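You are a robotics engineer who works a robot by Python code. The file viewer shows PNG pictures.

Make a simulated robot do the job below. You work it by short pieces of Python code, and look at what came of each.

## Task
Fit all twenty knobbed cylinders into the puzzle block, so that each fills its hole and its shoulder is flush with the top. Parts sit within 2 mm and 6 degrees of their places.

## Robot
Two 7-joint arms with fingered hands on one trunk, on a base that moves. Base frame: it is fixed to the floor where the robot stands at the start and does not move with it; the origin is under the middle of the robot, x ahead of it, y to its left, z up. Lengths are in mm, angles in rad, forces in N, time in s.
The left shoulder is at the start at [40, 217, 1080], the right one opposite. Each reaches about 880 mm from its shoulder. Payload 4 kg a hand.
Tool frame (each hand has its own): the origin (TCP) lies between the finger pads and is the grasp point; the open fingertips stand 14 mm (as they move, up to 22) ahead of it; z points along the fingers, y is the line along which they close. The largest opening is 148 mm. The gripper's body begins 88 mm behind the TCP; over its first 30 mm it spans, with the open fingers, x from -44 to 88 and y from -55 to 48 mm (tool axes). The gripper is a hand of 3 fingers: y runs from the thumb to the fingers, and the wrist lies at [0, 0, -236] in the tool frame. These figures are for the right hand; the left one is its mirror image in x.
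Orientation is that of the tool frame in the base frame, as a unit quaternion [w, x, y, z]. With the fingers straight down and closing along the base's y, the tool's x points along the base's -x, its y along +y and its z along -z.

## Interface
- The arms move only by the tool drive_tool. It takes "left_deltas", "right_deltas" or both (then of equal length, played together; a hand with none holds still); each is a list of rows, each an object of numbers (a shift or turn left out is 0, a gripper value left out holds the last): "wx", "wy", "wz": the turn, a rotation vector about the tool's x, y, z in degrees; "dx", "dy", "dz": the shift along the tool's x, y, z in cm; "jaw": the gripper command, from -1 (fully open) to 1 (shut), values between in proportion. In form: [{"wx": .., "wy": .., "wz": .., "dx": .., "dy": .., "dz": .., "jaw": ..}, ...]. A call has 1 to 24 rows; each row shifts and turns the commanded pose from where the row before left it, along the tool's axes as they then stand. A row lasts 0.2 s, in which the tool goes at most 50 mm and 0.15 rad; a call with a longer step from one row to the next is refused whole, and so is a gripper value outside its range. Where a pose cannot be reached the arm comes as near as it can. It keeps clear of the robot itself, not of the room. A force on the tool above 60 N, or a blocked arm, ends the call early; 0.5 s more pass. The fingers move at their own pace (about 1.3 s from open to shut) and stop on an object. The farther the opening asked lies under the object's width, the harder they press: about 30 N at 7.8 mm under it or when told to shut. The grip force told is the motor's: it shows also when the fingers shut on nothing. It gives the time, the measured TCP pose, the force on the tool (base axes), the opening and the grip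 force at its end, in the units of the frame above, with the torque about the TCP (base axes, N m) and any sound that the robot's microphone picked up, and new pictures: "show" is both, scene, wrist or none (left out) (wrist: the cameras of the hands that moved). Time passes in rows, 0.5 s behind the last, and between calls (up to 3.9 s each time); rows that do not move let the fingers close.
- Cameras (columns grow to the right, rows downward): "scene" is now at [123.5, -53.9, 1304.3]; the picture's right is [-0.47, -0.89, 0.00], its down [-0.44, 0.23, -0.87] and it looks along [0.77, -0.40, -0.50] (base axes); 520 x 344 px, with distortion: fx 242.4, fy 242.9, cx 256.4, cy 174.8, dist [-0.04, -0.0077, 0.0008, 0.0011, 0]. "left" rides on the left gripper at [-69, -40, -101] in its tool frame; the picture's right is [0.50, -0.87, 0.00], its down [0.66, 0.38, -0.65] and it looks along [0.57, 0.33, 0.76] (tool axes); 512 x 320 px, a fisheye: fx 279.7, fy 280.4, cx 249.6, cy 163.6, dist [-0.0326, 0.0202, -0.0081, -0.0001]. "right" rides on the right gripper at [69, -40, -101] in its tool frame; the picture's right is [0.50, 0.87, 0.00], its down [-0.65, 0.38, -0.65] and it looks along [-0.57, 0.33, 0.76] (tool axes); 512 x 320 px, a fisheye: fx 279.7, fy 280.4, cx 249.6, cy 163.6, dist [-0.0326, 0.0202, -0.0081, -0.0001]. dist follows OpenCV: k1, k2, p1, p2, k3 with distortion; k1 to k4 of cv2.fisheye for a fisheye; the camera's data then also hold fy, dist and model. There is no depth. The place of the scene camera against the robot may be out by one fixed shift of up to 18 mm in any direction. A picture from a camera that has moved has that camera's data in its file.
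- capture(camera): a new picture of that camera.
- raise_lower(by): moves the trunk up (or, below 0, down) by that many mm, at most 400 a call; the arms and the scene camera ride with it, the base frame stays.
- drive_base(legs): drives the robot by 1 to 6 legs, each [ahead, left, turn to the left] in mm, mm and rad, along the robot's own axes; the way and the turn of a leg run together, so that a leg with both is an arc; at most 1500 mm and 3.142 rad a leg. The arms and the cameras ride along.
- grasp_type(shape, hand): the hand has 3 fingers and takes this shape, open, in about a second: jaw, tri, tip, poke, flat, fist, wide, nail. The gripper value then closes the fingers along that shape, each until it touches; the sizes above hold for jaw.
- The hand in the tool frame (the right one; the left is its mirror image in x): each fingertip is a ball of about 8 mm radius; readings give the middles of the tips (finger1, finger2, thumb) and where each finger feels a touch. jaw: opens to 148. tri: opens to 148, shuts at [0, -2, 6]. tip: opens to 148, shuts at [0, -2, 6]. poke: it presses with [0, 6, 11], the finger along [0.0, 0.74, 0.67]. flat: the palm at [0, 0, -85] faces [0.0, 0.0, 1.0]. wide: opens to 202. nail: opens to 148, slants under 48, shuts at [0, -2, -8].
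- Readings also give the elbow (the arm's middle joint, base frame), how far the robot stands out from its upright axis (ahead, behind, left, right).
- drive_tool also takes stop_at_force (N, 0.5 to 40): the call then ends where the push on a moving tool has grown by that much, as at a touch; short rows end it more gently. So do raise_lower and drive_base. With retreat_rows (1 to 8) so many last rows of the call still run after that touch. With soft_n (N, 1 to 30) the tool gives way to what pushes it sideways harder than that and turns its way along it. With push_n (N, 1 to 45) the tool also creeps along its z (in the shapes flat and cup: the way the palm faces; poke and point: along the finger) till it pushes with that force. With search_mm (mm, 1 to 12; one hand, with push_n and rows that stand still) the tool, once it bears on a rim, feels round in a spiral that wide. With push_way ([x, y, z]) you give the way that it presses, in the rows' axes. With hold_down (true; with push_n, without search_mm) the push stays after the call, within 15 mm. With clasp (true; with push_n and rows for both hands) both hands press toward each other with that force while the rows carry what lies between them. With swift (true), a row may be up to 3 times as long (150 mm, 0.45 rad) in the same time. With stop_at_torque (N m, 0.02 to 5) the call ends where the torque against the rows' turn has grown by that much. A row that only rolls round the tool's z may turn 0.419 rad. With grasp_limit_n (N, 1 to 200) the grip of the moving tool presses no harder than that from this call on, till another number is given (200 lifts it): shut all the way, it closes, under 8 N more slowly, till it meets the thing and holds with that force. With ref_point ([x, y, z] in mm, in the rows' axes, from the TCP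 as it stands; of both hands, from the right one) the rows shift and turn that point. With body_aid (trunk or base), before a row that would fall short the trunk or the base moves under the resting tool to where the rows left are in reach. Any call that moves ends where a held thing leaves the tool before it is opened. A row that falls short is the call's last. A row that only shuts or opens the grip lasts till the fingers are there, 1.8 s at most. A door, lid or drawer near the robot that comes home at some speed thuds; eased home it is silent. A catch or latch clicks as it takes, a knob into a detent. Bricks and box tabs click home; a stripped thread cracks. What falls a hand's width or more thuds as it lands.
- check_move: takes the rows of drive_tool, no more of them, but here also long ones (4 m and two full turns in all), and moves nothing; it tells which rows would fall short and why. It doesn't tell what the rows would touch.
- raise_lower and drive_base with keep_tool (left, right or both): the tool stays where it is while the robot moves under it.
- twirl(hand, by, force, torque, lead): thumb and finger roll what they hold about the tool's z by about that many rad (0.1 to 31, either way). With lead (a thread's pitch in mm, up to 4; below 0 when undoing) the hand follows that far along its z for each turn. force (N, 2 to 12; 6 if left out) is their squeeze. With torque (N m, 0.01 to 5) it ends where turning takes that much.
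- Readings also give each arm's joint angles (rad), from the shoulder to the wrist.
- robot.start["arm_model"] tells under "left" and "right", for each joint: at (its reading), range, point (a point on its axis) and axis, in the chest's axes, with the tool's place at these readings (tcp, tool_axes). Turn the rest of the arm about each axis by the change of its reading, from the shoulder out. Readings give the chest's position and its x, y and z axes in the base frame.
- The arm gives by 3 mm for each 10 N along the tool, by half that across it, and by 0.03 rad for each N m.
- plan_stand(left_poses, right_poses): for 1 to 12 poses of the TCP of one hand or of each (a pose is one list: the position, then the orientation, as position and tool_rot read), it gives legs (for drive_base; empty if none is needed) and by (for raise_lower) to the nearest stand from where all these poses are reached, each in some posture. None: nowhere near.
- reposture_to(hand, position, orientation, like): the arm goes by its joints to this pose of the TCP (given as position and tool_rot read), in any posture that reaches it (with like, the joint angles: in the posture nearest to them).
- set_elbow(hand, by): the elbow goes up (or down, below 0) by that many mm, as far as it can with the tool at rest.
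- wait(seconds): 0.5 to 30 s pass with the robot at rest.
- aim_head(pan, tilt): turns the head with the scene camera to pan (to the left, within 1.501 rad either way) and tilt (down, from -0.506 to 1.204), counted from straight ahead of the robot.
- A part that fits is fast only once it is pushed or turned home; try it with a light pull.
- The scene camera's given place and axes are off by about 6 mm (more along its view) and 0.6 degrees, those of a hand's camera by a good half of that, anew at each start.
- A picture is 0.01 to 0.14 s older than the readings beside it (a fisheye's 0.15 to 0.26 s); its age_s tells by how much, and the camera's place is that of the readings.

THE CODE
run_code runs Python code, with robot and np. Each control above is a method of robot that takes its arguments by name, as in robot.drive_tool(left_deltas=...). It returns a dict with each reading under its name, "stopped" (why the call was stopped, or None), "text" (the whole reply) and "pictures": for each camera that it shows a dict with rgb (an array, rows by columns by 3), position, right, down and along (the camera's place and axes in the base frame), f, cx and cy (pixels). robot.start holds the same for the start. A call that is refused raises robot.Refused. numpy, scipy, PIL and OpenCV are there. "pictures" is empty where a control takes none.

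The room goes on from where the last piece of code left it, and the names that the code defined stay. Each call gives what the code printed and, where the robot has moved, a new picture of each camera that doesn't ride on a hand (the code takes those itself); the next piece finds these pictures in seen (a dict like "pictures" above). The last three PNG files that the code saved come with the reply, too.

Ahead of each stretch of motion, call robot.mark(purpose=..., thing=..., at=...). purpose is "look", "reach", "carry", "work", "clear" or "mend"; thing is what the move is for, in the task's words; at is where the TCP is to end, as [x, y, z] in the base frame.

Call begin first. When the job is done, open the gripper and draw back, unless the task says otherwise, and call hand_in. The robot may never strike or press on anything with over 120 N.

Request:
begin()

```text
The code runs in /workdir/runs/start0.
t: 0.0
left_position: [446.4, -75.5, 1161.1]
left_tool_rot: [-0.001, 0.0, 1.0, 0.001]
left_ft_force: [0.3, -0.2, 0.2]
left_torque: [-0.01, -0.01, 0.01]
left_width: 148.1
left_gripper_force: 0.1
left_shape: jaw
left_fingertips: [[-70.5, 40.9, 6.8], [70.9, 41.2, 5.6], [-0.9, -81.9, 6.8]]
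left_joint angles: [2.293, -0.07, -1.677, 1.044, -1.674, 2.25, -1.223]
left_elbow: [315.2, 159.1, 1316.5]
right_position: [131.7, -490.1, 1173.0]
right_tool_rot: [-0.001, 0.0, 1.0, 0.001]
right_ft_force: [0.3, 0.4, 0.1]
right_torque: [0.02, 0.01, 0.0]
right_width: 147.9
right_gripper_force: 0.1
right_shape: jaw
right_fingertips: [[70.7, 40.5, 5.9], [-70.9, 40.3, 6.0], [0.3, -82.1, 6.2]]
right_joint angles: [2.293, 0.112, 0.895, 1.871, -0.082, 2.215, -1.548]
right_elbow: [300.4, -280.7, 1331.8]
trunk travel left (down, up): [-250.0, 256.0]
robot x, y, heading: [0.8, 1.2, 0.0]
stands out: [541.0, 276.0, 276.0, 581.0]
chest position: [4.8, -2.2, 1079.1]
chest axes: [[1.0, 0.0, -0.0037], [0.0, 1.0, 0.0016], [0.0037, -0.0016, 1.0]]
head pan, tilt: [-0.483, 0.515]
at 0 s; pictures: scene
```

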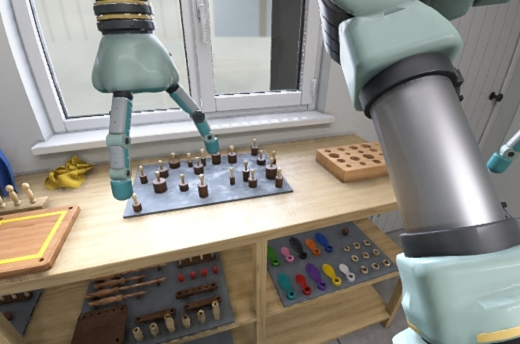

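```python
import numpy as np, cv2, json, os, time
from PIL import Image
print(os.getcwd())
print(robot.start.keys())
print({k:v for k,v in robot.start.items() if k not in('pictures','text')})
print([m for m in dir(robot) if not m.startswith('_')])
def save(p,name,s=2):
    im=Image.fromarray(p['rgb']); im=im.resize((im.width*s,im.height*s),Image.LANCZOS); im.save(name)
for c in ['scene','left','right']:
    r=robot.capture(camera=c)
    p=r['pictures'][c]
    print(c,{k:v for k,v in p.items() if k!='rgb'})
    save(p,c+'.png',3 if c=='scene' else 2)
```

```text
/workdir/runs/start0
dict_keys(['stopped', 'text', 't', 'left_position', 'left_tool_rot', 'left_ft_force', 'left_torque', 'left_width', 'left_gripper_force', 'left_shape', 'left_fingertips', 'left_joint angles', 'left_elbow', 'right_position', 'right_tool_rot', 'right_ft_force', 'right_torque', 'right_width', 'right_gripper_force', 'right_shape', 'right_fingertips', 'right_joint angles', 'right_elbow', 'trunk travel left (down, up)', 'robot x, y, heading', 'stands out', 'chest position', 'chest axes', 'head pan, tilt', 'pictures', 'arm_model'])
{'stopped': None, 't': 0.0, 'left_position': [446.4, -75.5, 1161.1], 'left_tool_rot': [-0.001, 0.0, 1.0, 0.001], 'left_ft_force': [0.3, -0.2, 0.2], 'left_torque': [-0.01, -0.01, 0.01], 'left_width': 148.1, 'left_gripper_force': 0.1, 'left_shape': 'jaw', 'left_fingertips': [[-70.5, 40.9, 6.8], [70.9, 41.2, 5.6], [-0.9, -81.9, 6.8]], 'left_joint angles': [2.293, -0.07, -1.677, 1.044, -1.674, 2.25, -1.223], 'left_elbow': [315.2, 159.1, 1316.5], 'right_position': [131.7, -490.1, 1173.0], 'right_tool_rot': [-0.001, 0.0, 1.0, 0.001], 'right_ft_force': [0.3, 0.4, 0.1], 'right_torque': [0.02, 0.01, 0.0], 'right_width': 147.9, 'right_gripper_force': 0.1, 'right_shape': 'jaw', 'right_fingertips':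 [[70.7, 40.5, 5.9], [-70.9, 40.3, 6.0], [0.3, -82.1, 6.2]], 'right_joint angles': [2.293, 0.112, 0.895, 1.871, -0.082, 2.215, -1.548], 'right_elbow': [300.4, -280.7, 1331.8], 'trunk travel left (down, up)': [-250.0, 256.0], 'robot x, y, heading': [0.8, 1.2, 0.0], 'stands out': [541.0, 276.0, 276.0, 581.0], 'chest position': [4.8, -2.2, 1079.1], 'chest axes': [[1.0, 0.0, -0.0037], [0.0, 1.0, 0.0016], [0.0037, -0.0016, 1.0]], 'head pan, tilt': [-0.483, 0.515], 'arm_model': {'left': {'at': [2.29406, -0.07051, -1.67779, 1.04371, -1.67342, 2.25043, -1.2226], 'range': [[-1.15192, 2.96706], [-0.40143, 2.56563], [-2.56563, 2.56563], [0.03491, 2.51327], [-2.86234, 2.86234], [-2.86234, 2.86234], [-3.00197, 3.00197]], 'point': [[36.0, 148.2, 0.7], [36.0, 218.3, 0.6], [117.7, 210.7, 73.2], [308.8, 163.2, 239.0], [362.6, 97.0, 278.2], [436.5, -71.5, 320.8], [436.9, -71.6, 265.8]], 'axis': [[0.0, -1.0, 0.0016], [-0.6645, 0.0012, 0.7472], [-0.7454, 0.0694, -0.663], [0.6664, 0.1054, -0.7381], [-0.3911, 0.8923, -0.2257], [0.2921, 0.8151, 0.5002], [-0.0065, 0.0023, 1.0]], 'slides': [False, False, False, False, False, False, False], 'tcp': [438.0, -72.0, 85.1], 'tool_axes': [[-1.0, -0.0001, -0.0065], [0.0, 1.0, -0.0023], [0.0065, -0.0023, -1.0]]}, 'right': {'at': [2.29354, 0.11205, 0.89483, 1.87029, -0.08255, 2.21447, -1.54881], 'range': [[-1.15192, 2.96706], [-0.40143, 2.56563], [-2.56563, 2.56563], [0.03491, 2.51327], [-2.86234, 2.86234], [-2.86234, 2.86234], [-3.00197, 3.00197]], 'point': [[36.0, -144.6, 1.2], [36.0, -214.8, 1.3], [117.4, -226.9, 73.7], [292.8, -278.5, 254.8], [249.6, -351.4, 295.0], [121.4, -485.1, 332.4], [121.8, -485.3, 277.4]], 'axis': [[0.0, -1.0, 0.0016], [0.6643, -0.0012, -0.7475], [0.7428, -0.1107, 0.6603], [0.4659, -0.6227, -0.6286], [-0.6785, -0.7075, 0.1979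], [0.0222, -0.8674, -0.4972], [0.0064, -0.0033, -1.0]], 'slides': [False, False, False, False, False, False, False], 'tcp': [123.0, -485.9, 96.7], 'tool_axes': [[-1.0, 0.0, -0.0064], [0.0, 1.0, -0.0033], [0.0064, -0.0033, -1.0]]}}}
['Refused', 'start']
scene {'position': array([ 123.5,  -53.9, 1304.3]), 'right': array([-4.655e-01, -8.851e-01,  3.000e-04]), 'down': array([-0.4393,  0.2308, -0.8682]), 'along': array([ 0.7683, -0.4043, -0.4962]), 'f': 242.4, 'cx': 256.4, 'cy': 174.8, 'fy': 242.9, 'dist': array([-0.04  , -0.0077,  0.0008,  0.0011,  0.    ]), 'model': 'radial', 'age_s': 0.021}
left {'position': array([ 515.3, -116.7, 1261.6]), 'right': array([-4.998e-01, -8.661e-01, -4.000e-04]), 'down': array([-0.6541,  0.377 ,  0.6558]), 'along': array([-0.5679,  0.3279, -0.755 ]), 'f': 279.7, 'cx': 249.6, 'cy': 163.6, 'fy': 280.4, 'dist': array([-0.0326,  0.0202, -0.0081, -0.0001]), 'model': 'fisheye', 'age_s': 0.188}
right {'position': array([  62.1, -529.9, 1274.3]), 'right': array([-5.003e-01,  8.658e-01,  7.000e-04]), 'down': array([0.6563, 0.3788, 0.6524]), 'along': array([ 0.5647,  0.3269, -0.7578]), 'f': 279.7, 'cx': 249.6, 'cy': 163.6, 'fy': 280.4, 'dist': array([-0.0326,  0.0202, -0.0081, -0.0001]), 'model': 'fisheye', 'age_s': 0.188}
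at 0 s; pictures: scene.png, left.png, right.png
```

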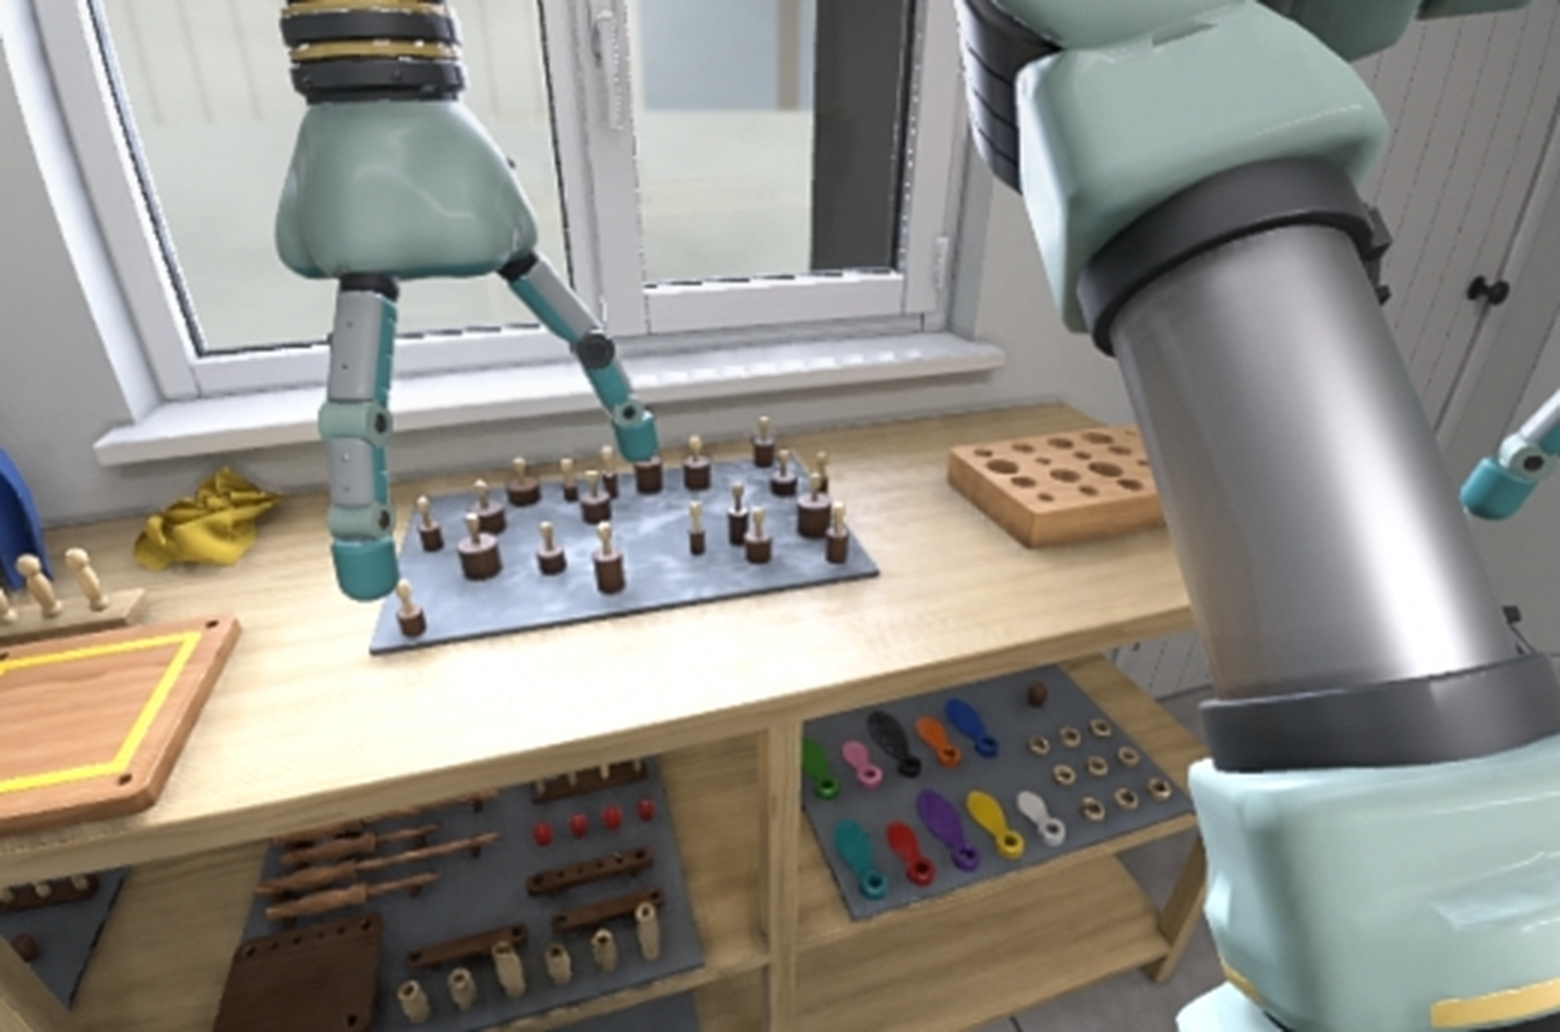

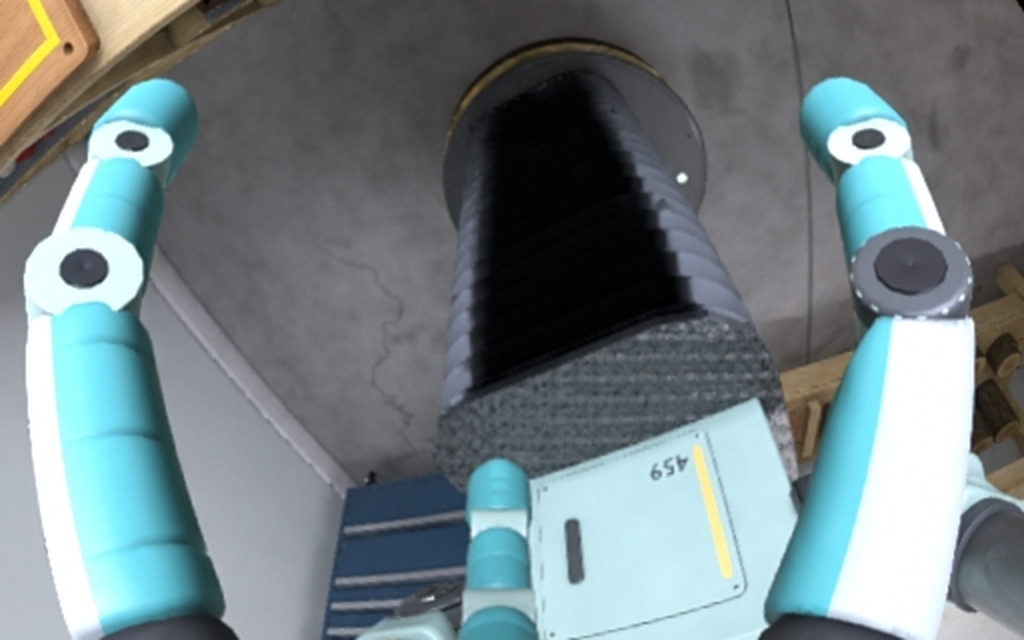

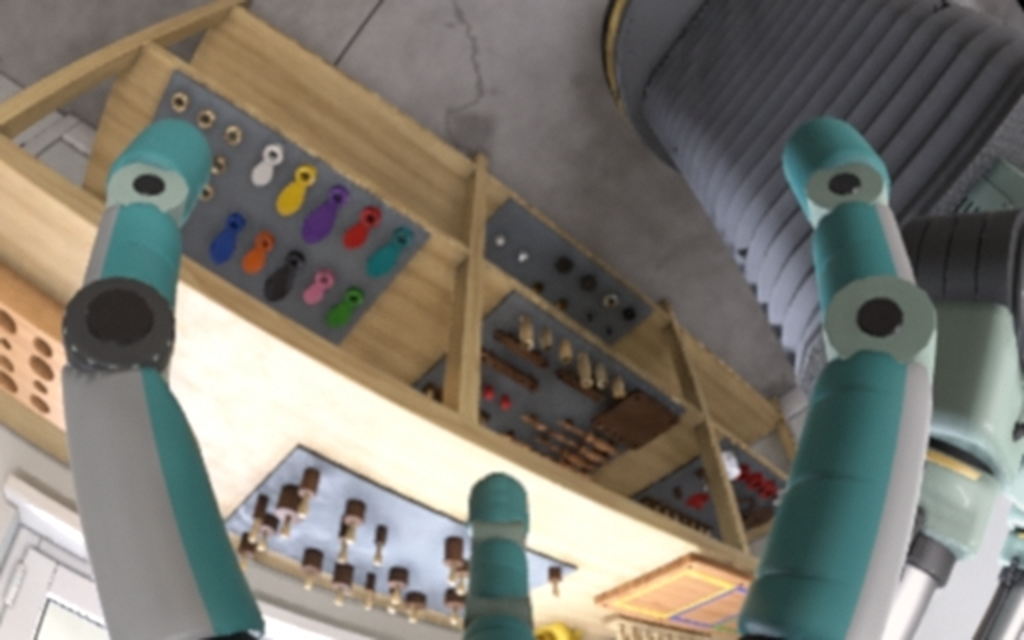

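```python
lib = r'''
import numpy as np, cv2, json, os, time, pickle
from PIL import Image, ImageDraw
from scipy.spatial.transform import Rotation as Rot
from scipy.optimize import least_squares
def Kmat(p): return np.array([[p['f'],0,p['cx']],[0,p['fy'],p['cy']],[0,0,1.]])
def Rcam(p): return np.array([p['right'],p['down'],p['along']],float)  # rows: cam axes in base
def undist(p,uv):
    uv=np.asarray(uv,float).reshape(-1,1,2)
    if p['model']=='fisheye':
        xd=(uv[:,0,0]-p['cx'])/p['f']; yd=(uv[:,0,1]-p['cy'])/p['fy']
        td=np.hypot(xd,yd); k=p['dist']; th=td.copy()
        for i in range(12):
            t2=th*th
            f=th*(1+k[0]*t2+k[1]*t2**2+k[2]*t2**3+k[3]*t2**4)-td
            df=1+3*k[0]*t2+5*k[1]*t2**2+7*k[2]*t2**3+9*k[3]*t2**4
            th=th-f/df
        s=np.sin(th)/np.maximum(td,1e-9)
        return np.stack([xd*s,yd*s,np.cos(th)],1)
    n=cv2.undistortPointsIter(uv,Kmat(p),np.array(p['dist'],float),None,None,(3,50,1e-10)).reshape(-1,2)
    d=np.c_[n,np.ones(len(n))]
    return d/np.linalg.norm(d,axis=1,keepdims=True)
def rays(p,uv): return undist(p,uv)@Rcam(p)
def projc(p,X):
    X=np.asarray(X,float).reshape(-1,3)
    k=p['dist']
    if p['model']=='fisheye':
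        r=np.hypot(X[:,0],X[:,1]); th=np.arctan2(r,X[:,2]); t2=th*th
        td=th*(1+k[0]*t2+k[1]*t2**2+k[2]*t2**3+k[3]*t2**4)
        s=td/np.maximum(r,1e-9)
        return np.stack([p['f']*X[:,0]*s+p['cx'],p['fy']*X[:,1]*s+p['cy']],1)
    x=X[:,0]/X[:,2]; y=X[:,1]/X[:,2]; r2=x*x+y*y
    rad=1+k[0]*r2+k[1]*r2**2+k[4]*r2**3
    xd=x*rad+2*k[2]*x*y+k[3]*(r2+2*x*x); yd=y*rad+k[2]*(r2+2*y*y)+2*k[3]*x*y
    return np.stack([p['f']*xd+p['cx'],p['fy']*yd+p['cy']],1)
def proj(p,X):
    X=np.asarray(X,float).reshape(-1,3)
    return projc(p,(X-p['position'])@Rcam(p).T)
def onz(p,uv,z):
    d=rays(p,uv); t=(z-p['position'][2])/d[:,2]
    return p['position']+d*t[:,None]
def tri(obs):
    A=np.zeros((3,3)); b=np.zeros(3)
    for p,uv in obs:
        d=rays(p,uv)[0]; M=np.eye(3)-np.outer(d,d); A+=M; b+=M@p['position']
    X=np.linalg.solve(A,b)
    return X,[np.round(proj(p,X)[0]-np.array(uv),2) for p,uv in obs]
def save(p,name,s=2):
    a=p['rgb'] if isinstance(p,dict) else p
    im=Image.fromarray(a); im=im.resize((im.width*s,im.height*s),Image.LANCZOS); im.save(name)
def crop(p,box,name,s=6,grid=10,pts=None,gamma=1.0,lines=None):
    a=p['rgb'] if isinstance(p,dict) else p
    x0,y0,x1,y1=box
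    a=a[y0:y1,x0:x1].astype(np.float32)
    a=cv2.resize(a,None,fx=s,fy=s,interpolation=cv2.INTER_CUBIC)
    a=(np.clip(a/255,0,1)**gamma*255).astype(np.uint8)
    im=Image.fromarray(a); d=ImageDraw.Draw(im)
    T=lambda u,v:((u-x0+.5)*s-.5,(v-y0+.5)*s-.5)
    if grid:
        for x in range((x0//grid+1)*grid,x1,grid):
            X=T(x,0)[0]; d.line([X,0,X,6],fill=(255,0,0)); d.text((X-8,7),str(x),fill=(255,0,0))
        for y in range((y0//grid+1)*grid,y1,grid):
            Y=T(0,y)[1]; d.line([0,Y,6,Y],fill=(255,0,0)); d.text((8,Y-5),str(y),fill=(255,0,0))
    if lines is not None:
        for L in lines: d.line([T(*q) for q in L],fill=(0,255,0))
    if pts is not None:
        for q in pts:
            X,Y=T(q[0],q[1]); d.ellipse([X-2,Y-2,X+2,Y+2],outline=(0,255,0))
            if len(q)>2: d.text((X+4,Y-10),str(q[2]),fill=(0,0,255))
    if name: im.save(name)
    return im
def q2R(q): return Rot.from_quat([q[1],q[2],q[3],q[0]]).as_matrix()
def R2q(R):
    x,y,z,w=Rot.from_matrix(R).as_quat(); return [float(w),float(x),float(y),float(z)]
'''
open('lib.py','w').write(lib); exec(lib)
np.set_printoptions(precision=2,suppress=True,linewidth=160)
def cap(c): return robot.capture(camera=c)['pictures'][c]
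def capavg(c,n=6):
    ps=[cap(c) for i in range(n)]
    p=dict(ps[-1]); p['f32']=np.mean([q['rgb'].astype(np.float32) for q in ps],0); p['rgb']=np.clip(p['f32']+.5,0,255).astype(np.uint8)
    p['sd']=float(np.std([q['rgb'].astype(np.float32) for q in ps],0).mean())
    return p
t0=time.time()
S0=capavg('scene'); R0=capavg('right'); print(S0['sd'], R0['sd'], time.time()-t0)
for a,b in [((292.5,191),(150,222.5)),((123.5,217),(288.5,283))]:
    print(tri([(S0,a),(R0,b)]))
crop(S0,(115,130,300,225),'a.png',8)
crop(S0,(305,125,400,195),'b.png',10)
```

```text
0.6551823616027832 3.159398078918457 4.531982421875
(array([ 664.88, -473.85,  861.04]), [array([-0.15, -1.1 ]), array([ 0.65, -1.25])])
(array([768.17,  33.81, 864.91]), [array([-0.04, -0.32]), array([ 0.11, -0.24])])
at 0 s; pictures: a.png, b.png
```

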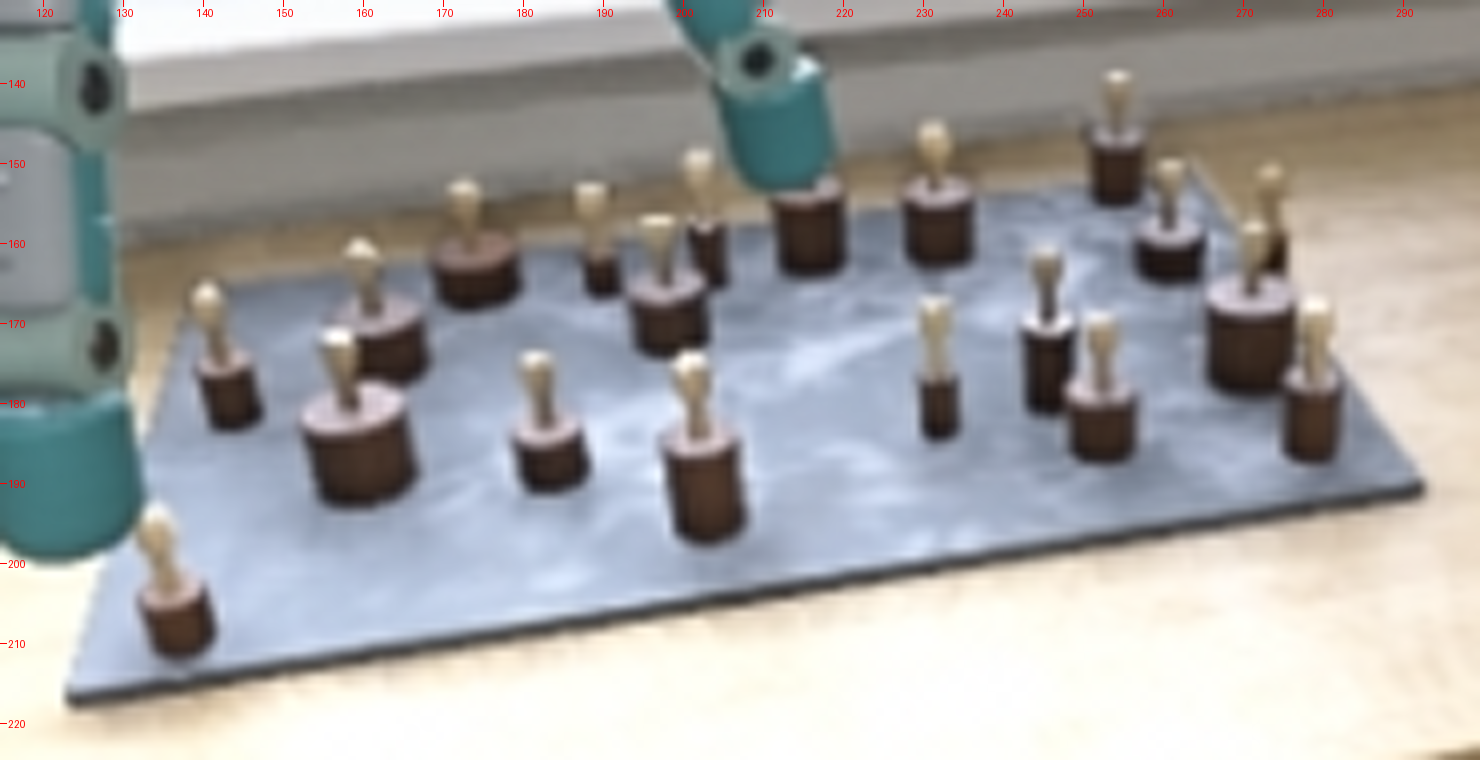

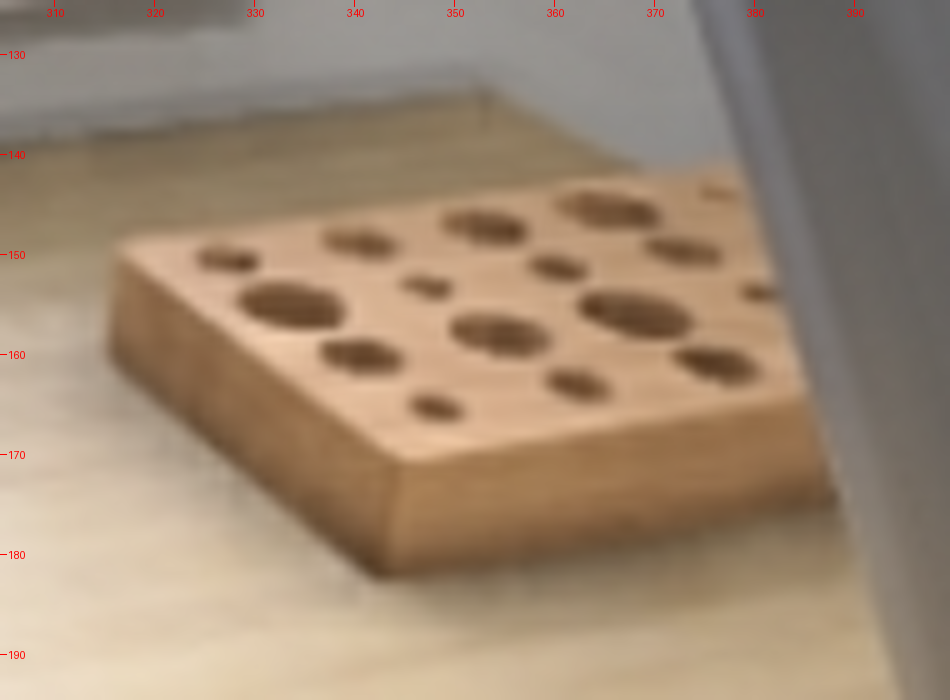

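```python
Z=858
for n,uv,z in [('mat FR',(292.5,190.5),863),('mat FL',(123,216),863),('mat BL',(139,165.5),863),('mat BR',(263.5,150),863),
   ('blk bot FL',(343,182.5),Z),('blk bot BL',(315.5,160),Z),('blk top FL',(345,170.5),Z+45),('blk top BL',(316,148.5),Z+45),('blk top FL',(345,170.5),Z+50),('blk top BL',(316,148.5),Z+50),
   ('table BR',(353,133.5),Z),('edge',(2,283),Z),('edge',(257,231),Z),('edge',(396,201),Z),('board',(79,206),Z+15),('sill',(333,117),950)]:
    print(n,onz(S0,uv,z)[0])
def topview(p,z,x0,x1,y0,y1,s=1.0):
    xs=np.arange(x1,x0,-1/s); ys=np.arange(y1,y0,-1/s)
    X,Y=np.meshgrid(xs,ys,indexing='ij')
    P=np.c_[X.ravel(),Y.ravel(),np.full(X.size,z)]
    uv=proj(p,P).astype(np.float32); bad=((P-p['position'])@p['along'])<=1; uv[bad]=-10
    return cv2.remap(p['rgb'],uv[:,0].reshape(X.shape),uv[:,1].reshape(X.shape),cv2.INTER_CUBIC)
Image.fromarray(topview(S0,860,200,1300,-1300,400,0.7)).save('a.png')
```

```text
mat FR [ 659.29 -470.4   863.  ]
mat FL [774.9   35.31 863.  ]
mat BL [1090.46  -34.33  863.  ]
mat BR [ 989.38 -545.36  863.  ]
blk bot FL [ 624.11 -662.85  858.  ]
blk bot BL [ 809.91 -693.13  858.  ]
blk top FL [ 628.95 -666.32  903.  ]
blk top BL [ 823.88 -700.53  903.  ]
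blk top FL [ 622.65 -658.69  908.  ]
blk top BL [ 815.15 -692.47  908.  ]
table BR [  967.71 -1080.82   858.  ]
edge [653.6  297.07 858.  ]
edge [ 549.3  -279.77  858.  ]
edge [ 462.57 -730.5   858.  ]
board [872.91 152.83 873.  ]
sill [1015.81 -965.    950.  ]
at 0 s; pictures: a.png
```

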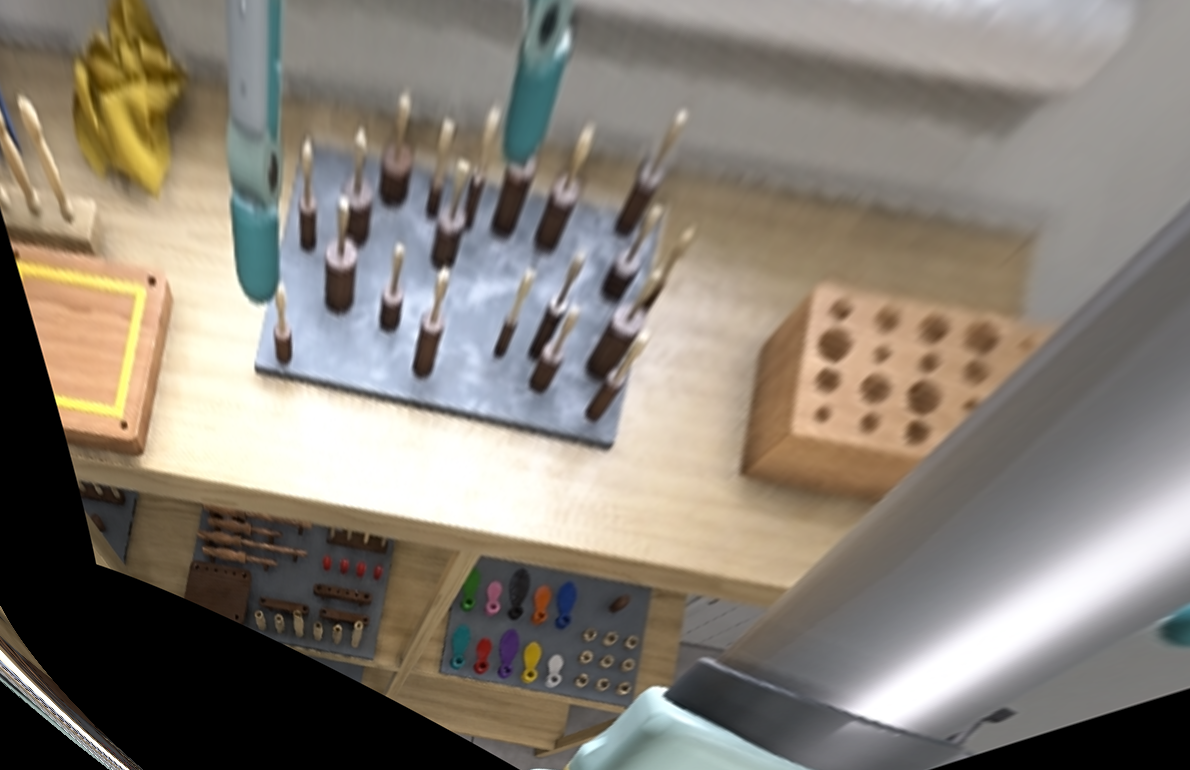

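```python
# rough: base centres in the zoomed crop (8x, origin 115,130)
zp=[(180,640),(232,416),(362,480),(385,365),(478,292),(552,476),(706,525),(670,341),(601,288),(709,280),(811,262),(939,255),(1117,196),(1170,270),(1270,272),(939,430),(1050,401),(1102,447),(1250,375),(1311,448)]
uv0=np.array([[(x+.5)/8-.5+115,(y+.5)/8-.5+130] for x,y in zp])
C0=onz(S0,uv0,863)
ang=-0.184
Bn=np.array([np.cos(ang),np.sin(ang)]); Bv=np.array([-np.sin(ang),np.cos(ang)])
toB=lambda P:np.c_[np.asarray(P).reshape(-1,np.shape(P)[-1])[:,:2]@Bn,np.asarray(P).reshape(-1,np.shape(P)[-1])[:,:2]@Bv]
frB=lambda u,v:u*Bn+v*Bv
print(np.c_[np.arange(20),C0[:,:2],toB(C0)])
D=np.linalg.norm(C0[:,None]-C0[None],axis=2)+np.eye(20)*999; print(D.min(1))
hz=[(228,260),(360,243),(486,228),(608,210),(718,192),(291,305),(427,287),(557,268),(683,251),(362,357),(499,335),(635,315),(762,293),(436,408),(578,385),(716,364)]
uvh=np.array([[(x+.5)/10-.5+305,(y+.5)/10-.5+125] for x,y in hz]); print(toB(onz(S0,uvh,907)))
# legs/ shelf edges from the two cameras
crop(S0,(200,200,420,344),'a.png',6)
crop(R0,(0,0,400,300),'b.png',3,grid=20)
```

```text
[[   0.    788.27   -3.88  775.67  140.41]
 [   1.    950.04  -38.09  940.97  136.38]
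 [   2.    869.3   -81.74  869.58   78.69]
 [   3.    965.1  -106.38  968.27   71.99]
 [   4.   1018.63 -159.41 1030.6    29.65]
 [   5.    835.29 -153.43  849.26    1.98]
 [   6.    770.43 -200.14  794.04  -55.8 ]
 [   7.    925.64 -229.77  952.05  -56.53]
 [   8.    994.26 -214.49 1016.72  -28.96]
 [   9.    977.55 -264.41 1009.43  -81.09]
 [  10.    972.62 -316.   1014.02 -132.71]
 [  11.    949.69 -376.3  1002.51 -196.19]
 [  12.    970.54 -488.8  1043.59 -302.98]
 [  13.    880.39 -472.12  951.91 -303.08]
 [  14.    855.27 -515.27  935.11 -350.09]
 [  15.    793.75 -310.99  837.25 -160.51]
 [  16.    793.41 -364.02  846.62 -212.71]
 [  17.    748.75 -367.19  803.29 -224.  ]
 [  18.    771.93 -454.18  841.99 -305.28]
 [  19.    706.67 -445.6   776.27 -308.78]]
[112.37  69.94  79.36  69.94  60.23  79.36  79.92  62.41  52.64  51.83  51.83  64.51  91.68  49.93  49.93  53.04  44.78  44.78  65.82  65.82]
[[ 898.57 -566.59]
 [ 897.81 -627.91]
 [ 896.03 -687.77]
 [ 897.44 -750.25]
 [ 900.44 -810.29]
 [ 854.07 -567.15]
 [ 852.98 -628.3 ]
 [ 853.4  -690.1 ]
 [ 852.68 -751.46]
 [ 806.83 -567.15]
 [ 807.83 -628.35]
 [ 807.49 -690.67]
 [ 809.74 -753.54]
 [ 763.68 -568.69]
 [ 763.94 -629.88]
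 [ 763.27 -691.18]]
at 0 s; pictures: a.png, b.png
```

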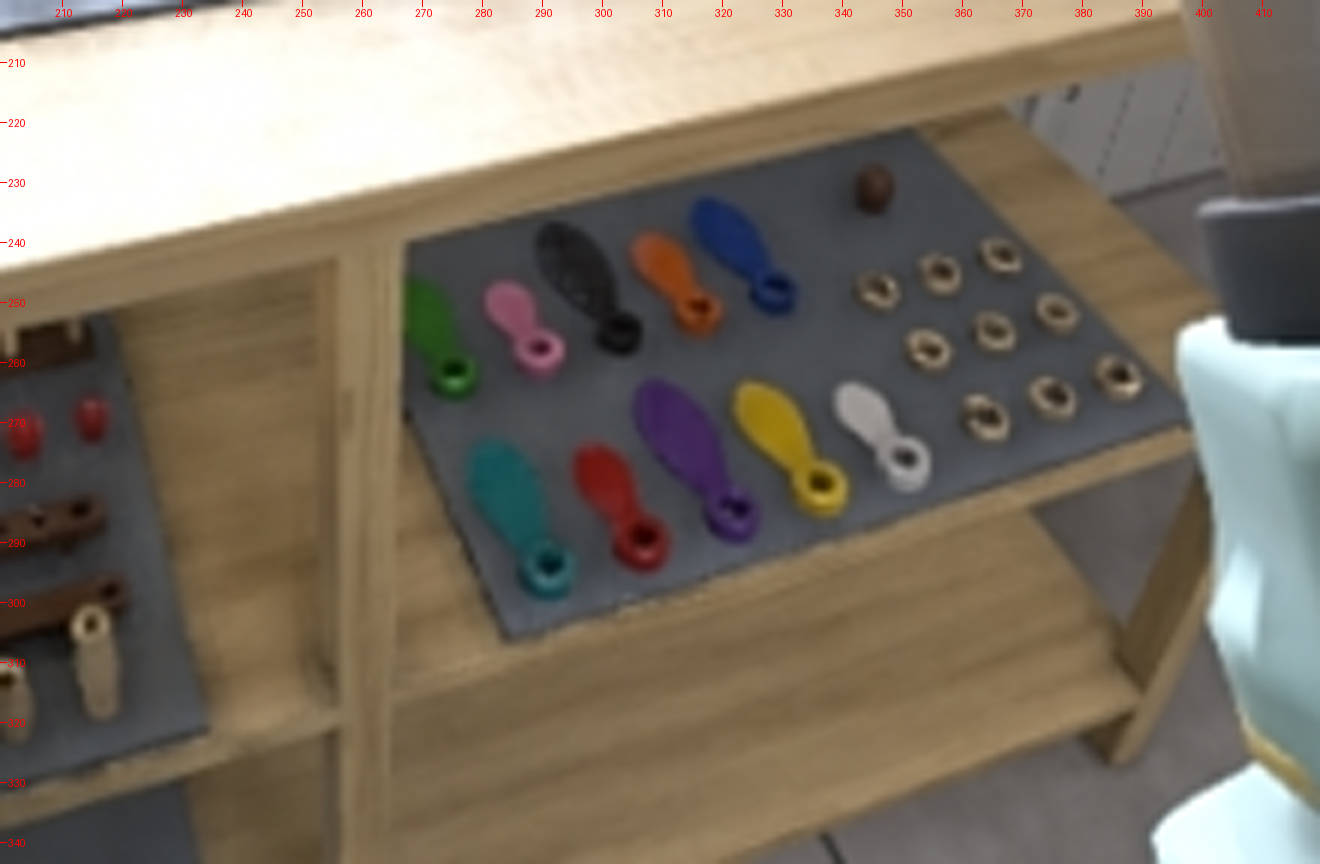

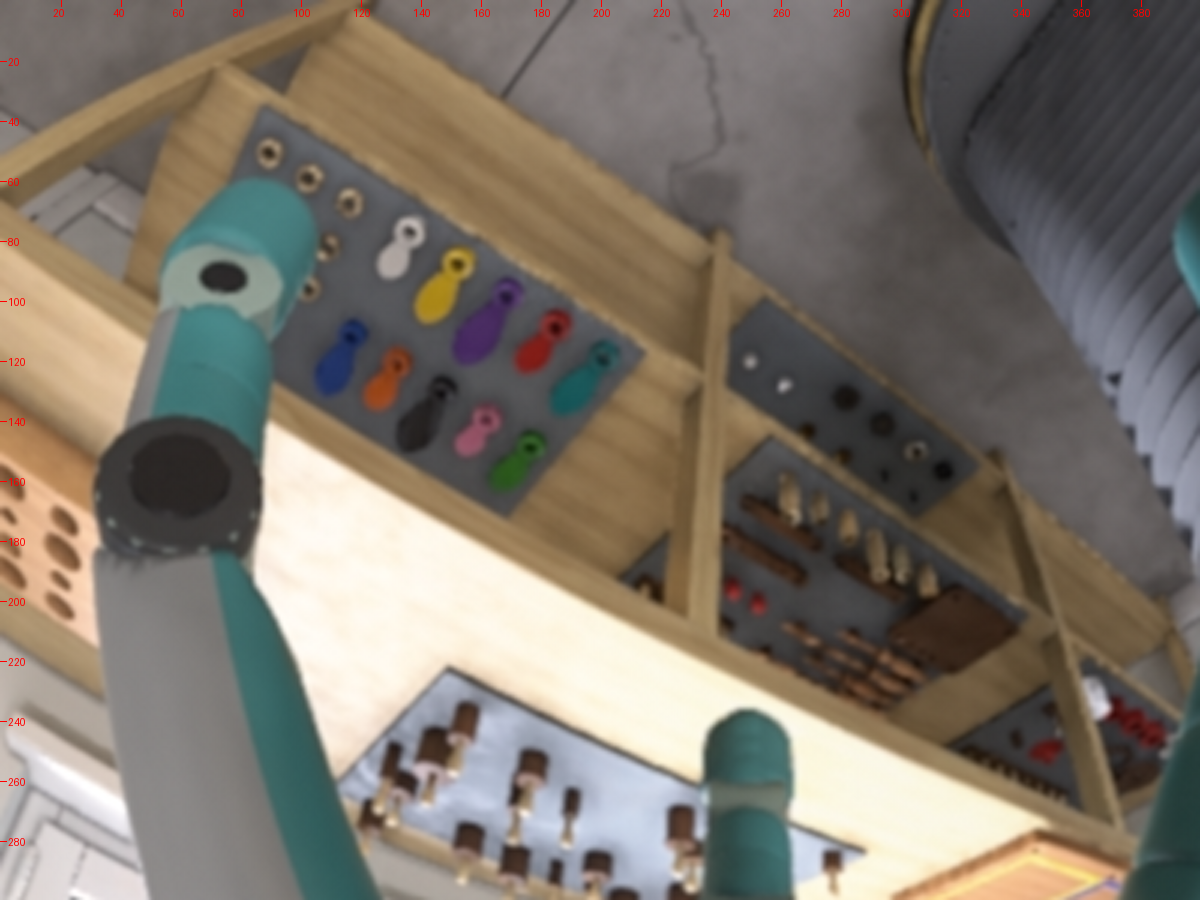

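```python
print('leg floor',toB(onz(R0,(241,76),0)),toB(onz(R0,(331,149.5),0)),toB(onz(S0,(385.5,326.5),0)))
for a,b in [((284.5,305.5),(215,116)),((398,270),(87,34.5)),((266.5,240),(239.5,211)),((235,321),(257,145))]:
    X,e=tri([(S0,a),(R0,b)]); print(X,toB(X),e)
AM=robot.start['arm_model']
def fk(side,q,all=False):
    m=AM[side]; R=np.eye(3); t=np.zeros(3); pts=[]; axs=[]
    for i in range(7):
        a=np.array(m['axis'][i]); a=a/np.linalg.norm(a); p=np.array(m['point'][i])
        pts.append(R@p+t); axs.append(R@a)
        Ri=Rot.from_rotvec(a*(q[i]-m['at'][i])).as_matrix()
        t=t+R@(p-Ri@p); R=R@Ri
    P=R@np.array(m['tcp'])+t; Rt=R@np.array(m['tool_axes']).T
    return (P,Rt,np.array(pts),np.array(axs)) if all else (P,Rt)
P,Rt,pts,axs=fk('right',np.zeros(7),True); print(P,Rt,pts,axs,sep='\n')
P,Rt,pts,axs=fk('right',AM['right']['at'],True); print(np.linalg.norm(pts[3]-pts[1]),np.linalg.norm(pts[5]-pts[3]))
def Rdown(yaw):  # fingers down; yaw=0: tool x along -x
    return Rot.from_euler('z',yaw).as_matrix()@np.diag([-1.,1,-1])
poses=[]
for u,v,z in [(898,-812,960),(763,-812,960),(941,136,930),(1030,30,930),(1044,-303,930),(776,140,930),(763,-567,960)]:
    poses.append([*map(float,frB(u,v)),z]+R2q(Rdown(0)))
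try:
    r=robot.plan_stand(right_poses=poses); print(r['text'])
except Exception as e: print(e)
```

```text
leg floor [[ 591.08 -192.98]] [[592.6  500.71]] [[ 579.03 -879.42]]
[ 539.05 -387.16  462.08] [[ 600.79 -282.  ]] [array([-0.2 , -0.78]), array([ 0.45, -0.61])]
[ 450.67 -907.52  452.71] [[ 609.1  -809.75]] [array([-0.92, -2.  ]), array([ 1.49, -2.12])]
[ 520.21 -292.06  846.91] [[ 564.86 -191.95]] [array([-0.08, -0.42]), array([ 0.23, -0.38])]
[ 567.75 -203.96  469.96] [[595.48 -96.64]] [array([-0.21, -1.16]), array([ 0.59, -0.8 ])]
[  39.38 -216.26 -877.38]
[[ 0.  1.  0.]
 [ 1. -0. -0.]
 [-0.  0. -1.]]
[[  36.   -144.6     1.2 ]
 [  35.99 -214.8     1.32]
 [  36.44 -214.93 -108.29]
 [  67.47 -215.36 -363.75]
 [  37.74 -215.5  -452.7 ]
 [  38.43 -215.81 -641.67]
 [  38.69 -215.92 -696.67]]
[[ 0.   -1.    0.  ]
 [-1.   -0.   -0.  ]
 [ 0.   -0.   -1.  ]
 [-0.   -1.    0.  ]
 [ 0.   -0.   -1.  ]
 [ 0.   -0.87 -0.5 ]
 [ 0.   -0.   -1.  ]]
366.423498154799 279.4338562164578
legs: None
by: None
at 0 s; pictures: scene
```

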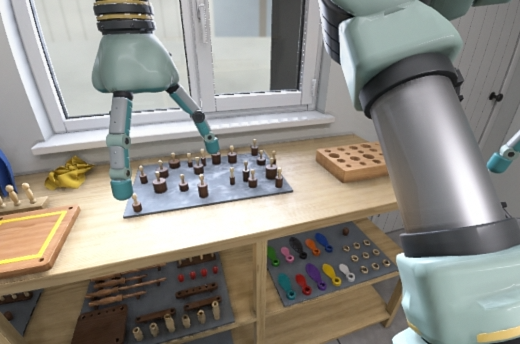

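```python
print('edge by right cam',toB(onz(R0,[(92,140),(150,167),(205,192.5),(300,240),(10,79)],858)))
def ik(side,P,R,q0,wn=0.02,qref=None):
    m=AM[side]; lo=np.array(m['range'])[:,0]+.02; hi=np.array(m['range'])[:,1]-.02
    qref=np.array(q0 if qref is None else qref)
    def f(q):
        p,r=fk(side,q); return np.r_[(p-P),200*Rot.from_matrix(r@R.T).as_rotvec(),wn*50*(q-qref)]
    s=least_squares(f,np.clip(q0,lo+1e-3,hi-1e-3),bounds=(lo,hi),max_nfev=60)
    return s.x,np.linalg.norm(s.fun[:6])
def chest(u,v,phi,z):
    Rc=Rot.from_euler('z',ang+phi).as_matrix(); return np.r_[frB(u,v),z]+Rc@np.array([4,-2,0]),Rc
def Rcamdir(psi,tilt=0):
    """tool pose with the camera standing out toward bench direction psi (deg, 0 = toward window, + left); tilt leans fingers toward the camera side"""
    a=ang+np.radians(psi); R=Rdown(a+np.radians(150))
    ax=np.array([np.sin(a),-np.cos(a),0])
    return Rot.from_rotvec(ax*np.radians(tilt)).as_matrix()@R
Rr=Rcamdir(0,31); print(Rr@np.array([.866,-.5,0]),Rr[:,2],Rr@np.array([-.57,.33,.76]))
c,Rc=chest(275,-300,np.radians(60),1170)
print('shoulder',toB(c+Rc@np.array([36,-215,0])))
for psi in [0,-45,-90,-135,-180]:
    print('psi',psi)
    q=np.array(AM['right']['at'])
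    for u,v,z in [(770,-411,1000),(763,-567,960),(898,-567,960),(898,-812,960),(763,-812,960),(776,-308,930),(1044,-303,930),(1009,-81,930),(776,140,930)]:
        P=np.r_[frB(u,v),z]; R=Rcamdir(psi)
        q,e=ik('right',Rc.T@(P-c),Rc.T@R,q)
        print('  ',u,v,q,round(e,1),fk('right',q,True)[2][3])
```

```text
edge by right cam [[ 592.65 -564.94]
 [ 571.98 -427.86]
 [ 556.69 -296.31]
 [ 548.18    4.25]
 [ 577.94 -805.36]]
[ 0.84 -0.16  0.52] [ 0.51 -0.09 -0.86] [-0.17  0.03 -0.99]
shoulder [[ 482.93 -373.86]]
psi 0
   770 -411 [ 2.02  0.2   1.53  2.41  0.89  1.44 -2.98] 0.0 [ 352.81 -315.46  155.45]
   763 -567 [ 2.6   0.66  1.44  2.25  0.97  0.79 -2.98] 0.0 [ 169.8  -463.16  235.13]
   898 -567 [ 2.36  0.74  1.61  1.77  0.73  1.09 -2.6 ] 0.0 [ 212.59 -481.83  179.56]
   898 -812 [ 2.4   1.42  0.91  0.92  0.81  1.82 -2.95] 0.0 [  43.18 -579.36   37.52]
   763 -812 [ 2.95  1.14  0.78  1.48  0.63  1.24 -2.98] 18.4 [  40.24 -555.23  136.78]
   776 -308 [ 1.98 -0.02  1.94  2.4   1.2   1.22 -2.63] 0.0 [ 375.77 -236.85  136.7 ]
   1044 -303 [ 1.74  0.43  1.81  1.21  0.83  1.6  -2.06] 0.0 [ 352.5  -392.72   50.64]
   1009 -81 [ 1.65  0.15  1.78  0.94  0.84  1.74 -1.6 ] 0.0 [ 392.25 -297.25   24.61]
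   776 140 [ 1.79 -0.38  2.14  1.02  0.68  1.53 -0.96] 0.0 [ 379.35 -102.19   62.06]
psi -45
   770 -411 [ 1.77  0.22  1.4   2.41  0.77  1.82 -2.43] 0.0 [ 377.45 -324.12   76.95]
   763 -567 [ 1.81  0.74  1.46  2.25  0.94  1.7  -2.73] 0.0 [ 276.44 -484.02   64.31]
   898 -567 [ 1.7   0.74  1.51  1.77  0.9   1.85 -2.31] 0.0 [ 282.95 -483.32   35.53]
   898 -812 [ 1.66  1.46  1.4   0.92  0.94  2.01 -2.26] 0.0 [  44.65 -581.06    7.84]
   763 -812 [ 1.71  1.43  1.38  1.47  0.9   1.98 -2.77] 0.0 [  58.45 -580.41   10.91]
   776 -308 [ 1.4  -0.09  1.45  2.4   0.83  2.2  -2.29] 0.0 [ 397.9  -211.58  -55.9 ]
   1044 -303 [ 1.34  0.43  1.31  1.21  1.06  2.29 -1.62] 0.0 [ 349.17 -393.81  -63.02]
   1009 -81 [ 1.36  0.18  1.13  0.94  1.2   2.29 -1.06] 0.0 [ 385.41 -307.12  -59.07]
   776 140 [ 1.3  -0.37  0.94  1.02  1.18  2.39 -0.61] 0.0 [ 378.05 -106.09  -72.46]
psi -90
   770 -411 [ 1.6   0.26  1.32  2.41  0.64  2.11 -1.84] 0.0 [ 381.23 -335.95   21.24]
   763 -567 [ 1.58  0.76  1.48  2.25  0.85  2.   -2.1 ] 0.0 [ 279.69 -488.37    7.46]
   898 -567 [ 1.47  0.75  1.48  1.77  0.86  2.16 -1.7 ] 0.0 [ 281.13 -486.39  -18.97]
   898 -812 [ 1.48  1.47  1.53  0.92  0.96  2.05 -1.5 ] 0.0 [  44.13 -581.13    2.38]
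   763 -812 [ 1.54  1.43  1.52  1.47  0.9   2.03 -2.01] 0.0 [  57.94 -580.56    2.94]
   776 -308 [ 1.37 -0.09  1.43  2.4   0.8   2.25 -1.53] 0.0 [ 396.37 -212.73  -64.91]
   1044 -303 [ 1.31  0.44  1.28  1.21  1.07  2.35 -0.86] 0.0 [ 346.38 -395.82  -70.51]
   1009 -81 [ 1.34  0.19  1.08  0.94  1.22  2.33 -0.29] 0.0 [ 383.64 -309.95  -64.65]
   776 140 [ 1.28 -0.35  0.88  1.02  1.19  2.44  0.15] 0.0 [ 378.01 -110.11  -78.26]
psi -135
   770 -411 [ 1.44  0.31  1.24  2.41  0.41  2.46 -1.33] 0.0 [ 374.21 -351.71  -32.24]
   763 -567 [ 1.33  0.78  1.51  2.25  0.68  2.36 -1.55] 0.0 [ 269.53 -491.88  -53.03]
   898 -567 [ 1.22  0.77  1.45  1.77  0.7   2.58 -1.19] 0.0 [ 263.95 -490.95  -76.43]
   898 -812 [ 1.27  1.47  1.69  0.92  0.99  2.09 -0.73] 0.0 [  43.22 -581.11   -3.96]
   763 -812 [ 1.34  1.43  1.67  1.47  0.9   2.09 -1.25] 0.0 [  57.01 -580.54   -6.12]
   776 -308 [ 1.35 -0.08  1.41  2.4   0.77  2.31 -0.79] 0.0 [ 394.51 -214.17  -74.39]
   1044 -303 [ 1.28  0.45  1.24  1.21  1.07  2.42 -0.11] 0.0 [ 342.68 -398.5   -79.09]
   1009 -81 [1.32 0.2  1.03 0.94 1.24 2.39 0.47] 0.0 [ 381.32 -313.69  -71.02]
   776 140 [ 1.26 -0.34  0.82  1.02  1.21  2.5   0.91] 0.0 [ 377.97 -115.36  -84.87]
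psi -180
   770 -411 [ 1.32  0.35  1.19  2.41  0.1   2.84 -0.9 ] 0.0 [ 362.62 -365.32  -68.86]
   763 -567 [ 1.12  0.78  1.53  2.25  0.37  2.79 -1.11] 0.0 [ 251.04 -493.71  -99.8 ]
   898 -567 [ 1.12  0.78  1.45  1.77  0.54  2.84 -0.61] 0.0 [ 253.09 -493.    -97.36]
   898 -812 [1.17 1.46 1.76 0.92 1.   2.11 0.04] 0.0 [  42.68 -581.06   -7.03]
   763 -812 [ 1.25  1.43  1.75  1.47  0.91  2.11 -0.48] 0.0 [  56.46 -580.46  -10.44]
   776 -308 [ 1.33 -0.08  1.4   2.4   0.75  2.34 -0.02] 0.0 [ 393.59 -214.87  -78.62]
   1044 -303 [1.26 0.45 1.22 1.21 1.07 2.45 0.66] 0.0 [ 340.68 -399.96  -83.22]
   1009 -81 [1.3  0.21 1.   0.94 1.26 2.41 1.25] 0.0 [ 380.08 -315.73  -74.09]
   776 140 [ 1.25 -0.33  0.78  1.02  1.22  2.53  1.69] 0.0 [ 377.97 -118.17  -88.03]
at 0 s; pictures: none, as the robot has not moved
```

```python
def line(u0,v0,u1,v1,z,n=40,z1=None):
    t=np.linspace(0,1,n); z1=z if z1 is None else z1
    return np.array([np.r_[frB(u0+(u1-u0)*a,v0+(v1-v0)*a),z+(z1-z)*a] for a in t])
Ls=[line(591,-950,591,600,858),line(591,-950,591,600,830),line(591,-193,591,-193,0,z1=830)]
crop(R0,(0,0,400,300),'b.png',4,grid=20,lines=[proj(R0,L) for L in Ls])
Ls=[line(591,-950,591,400,858),line(591,-950,591,400,830),line(591,-193,591,-193,0,z1=830)]
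crop(S0,(0,100,420,344),'a.png',4,grid=20,lines=[proj(S0,L) for L in Ls])
```

```text
at 0 s; pictures: b.png, a.png
```

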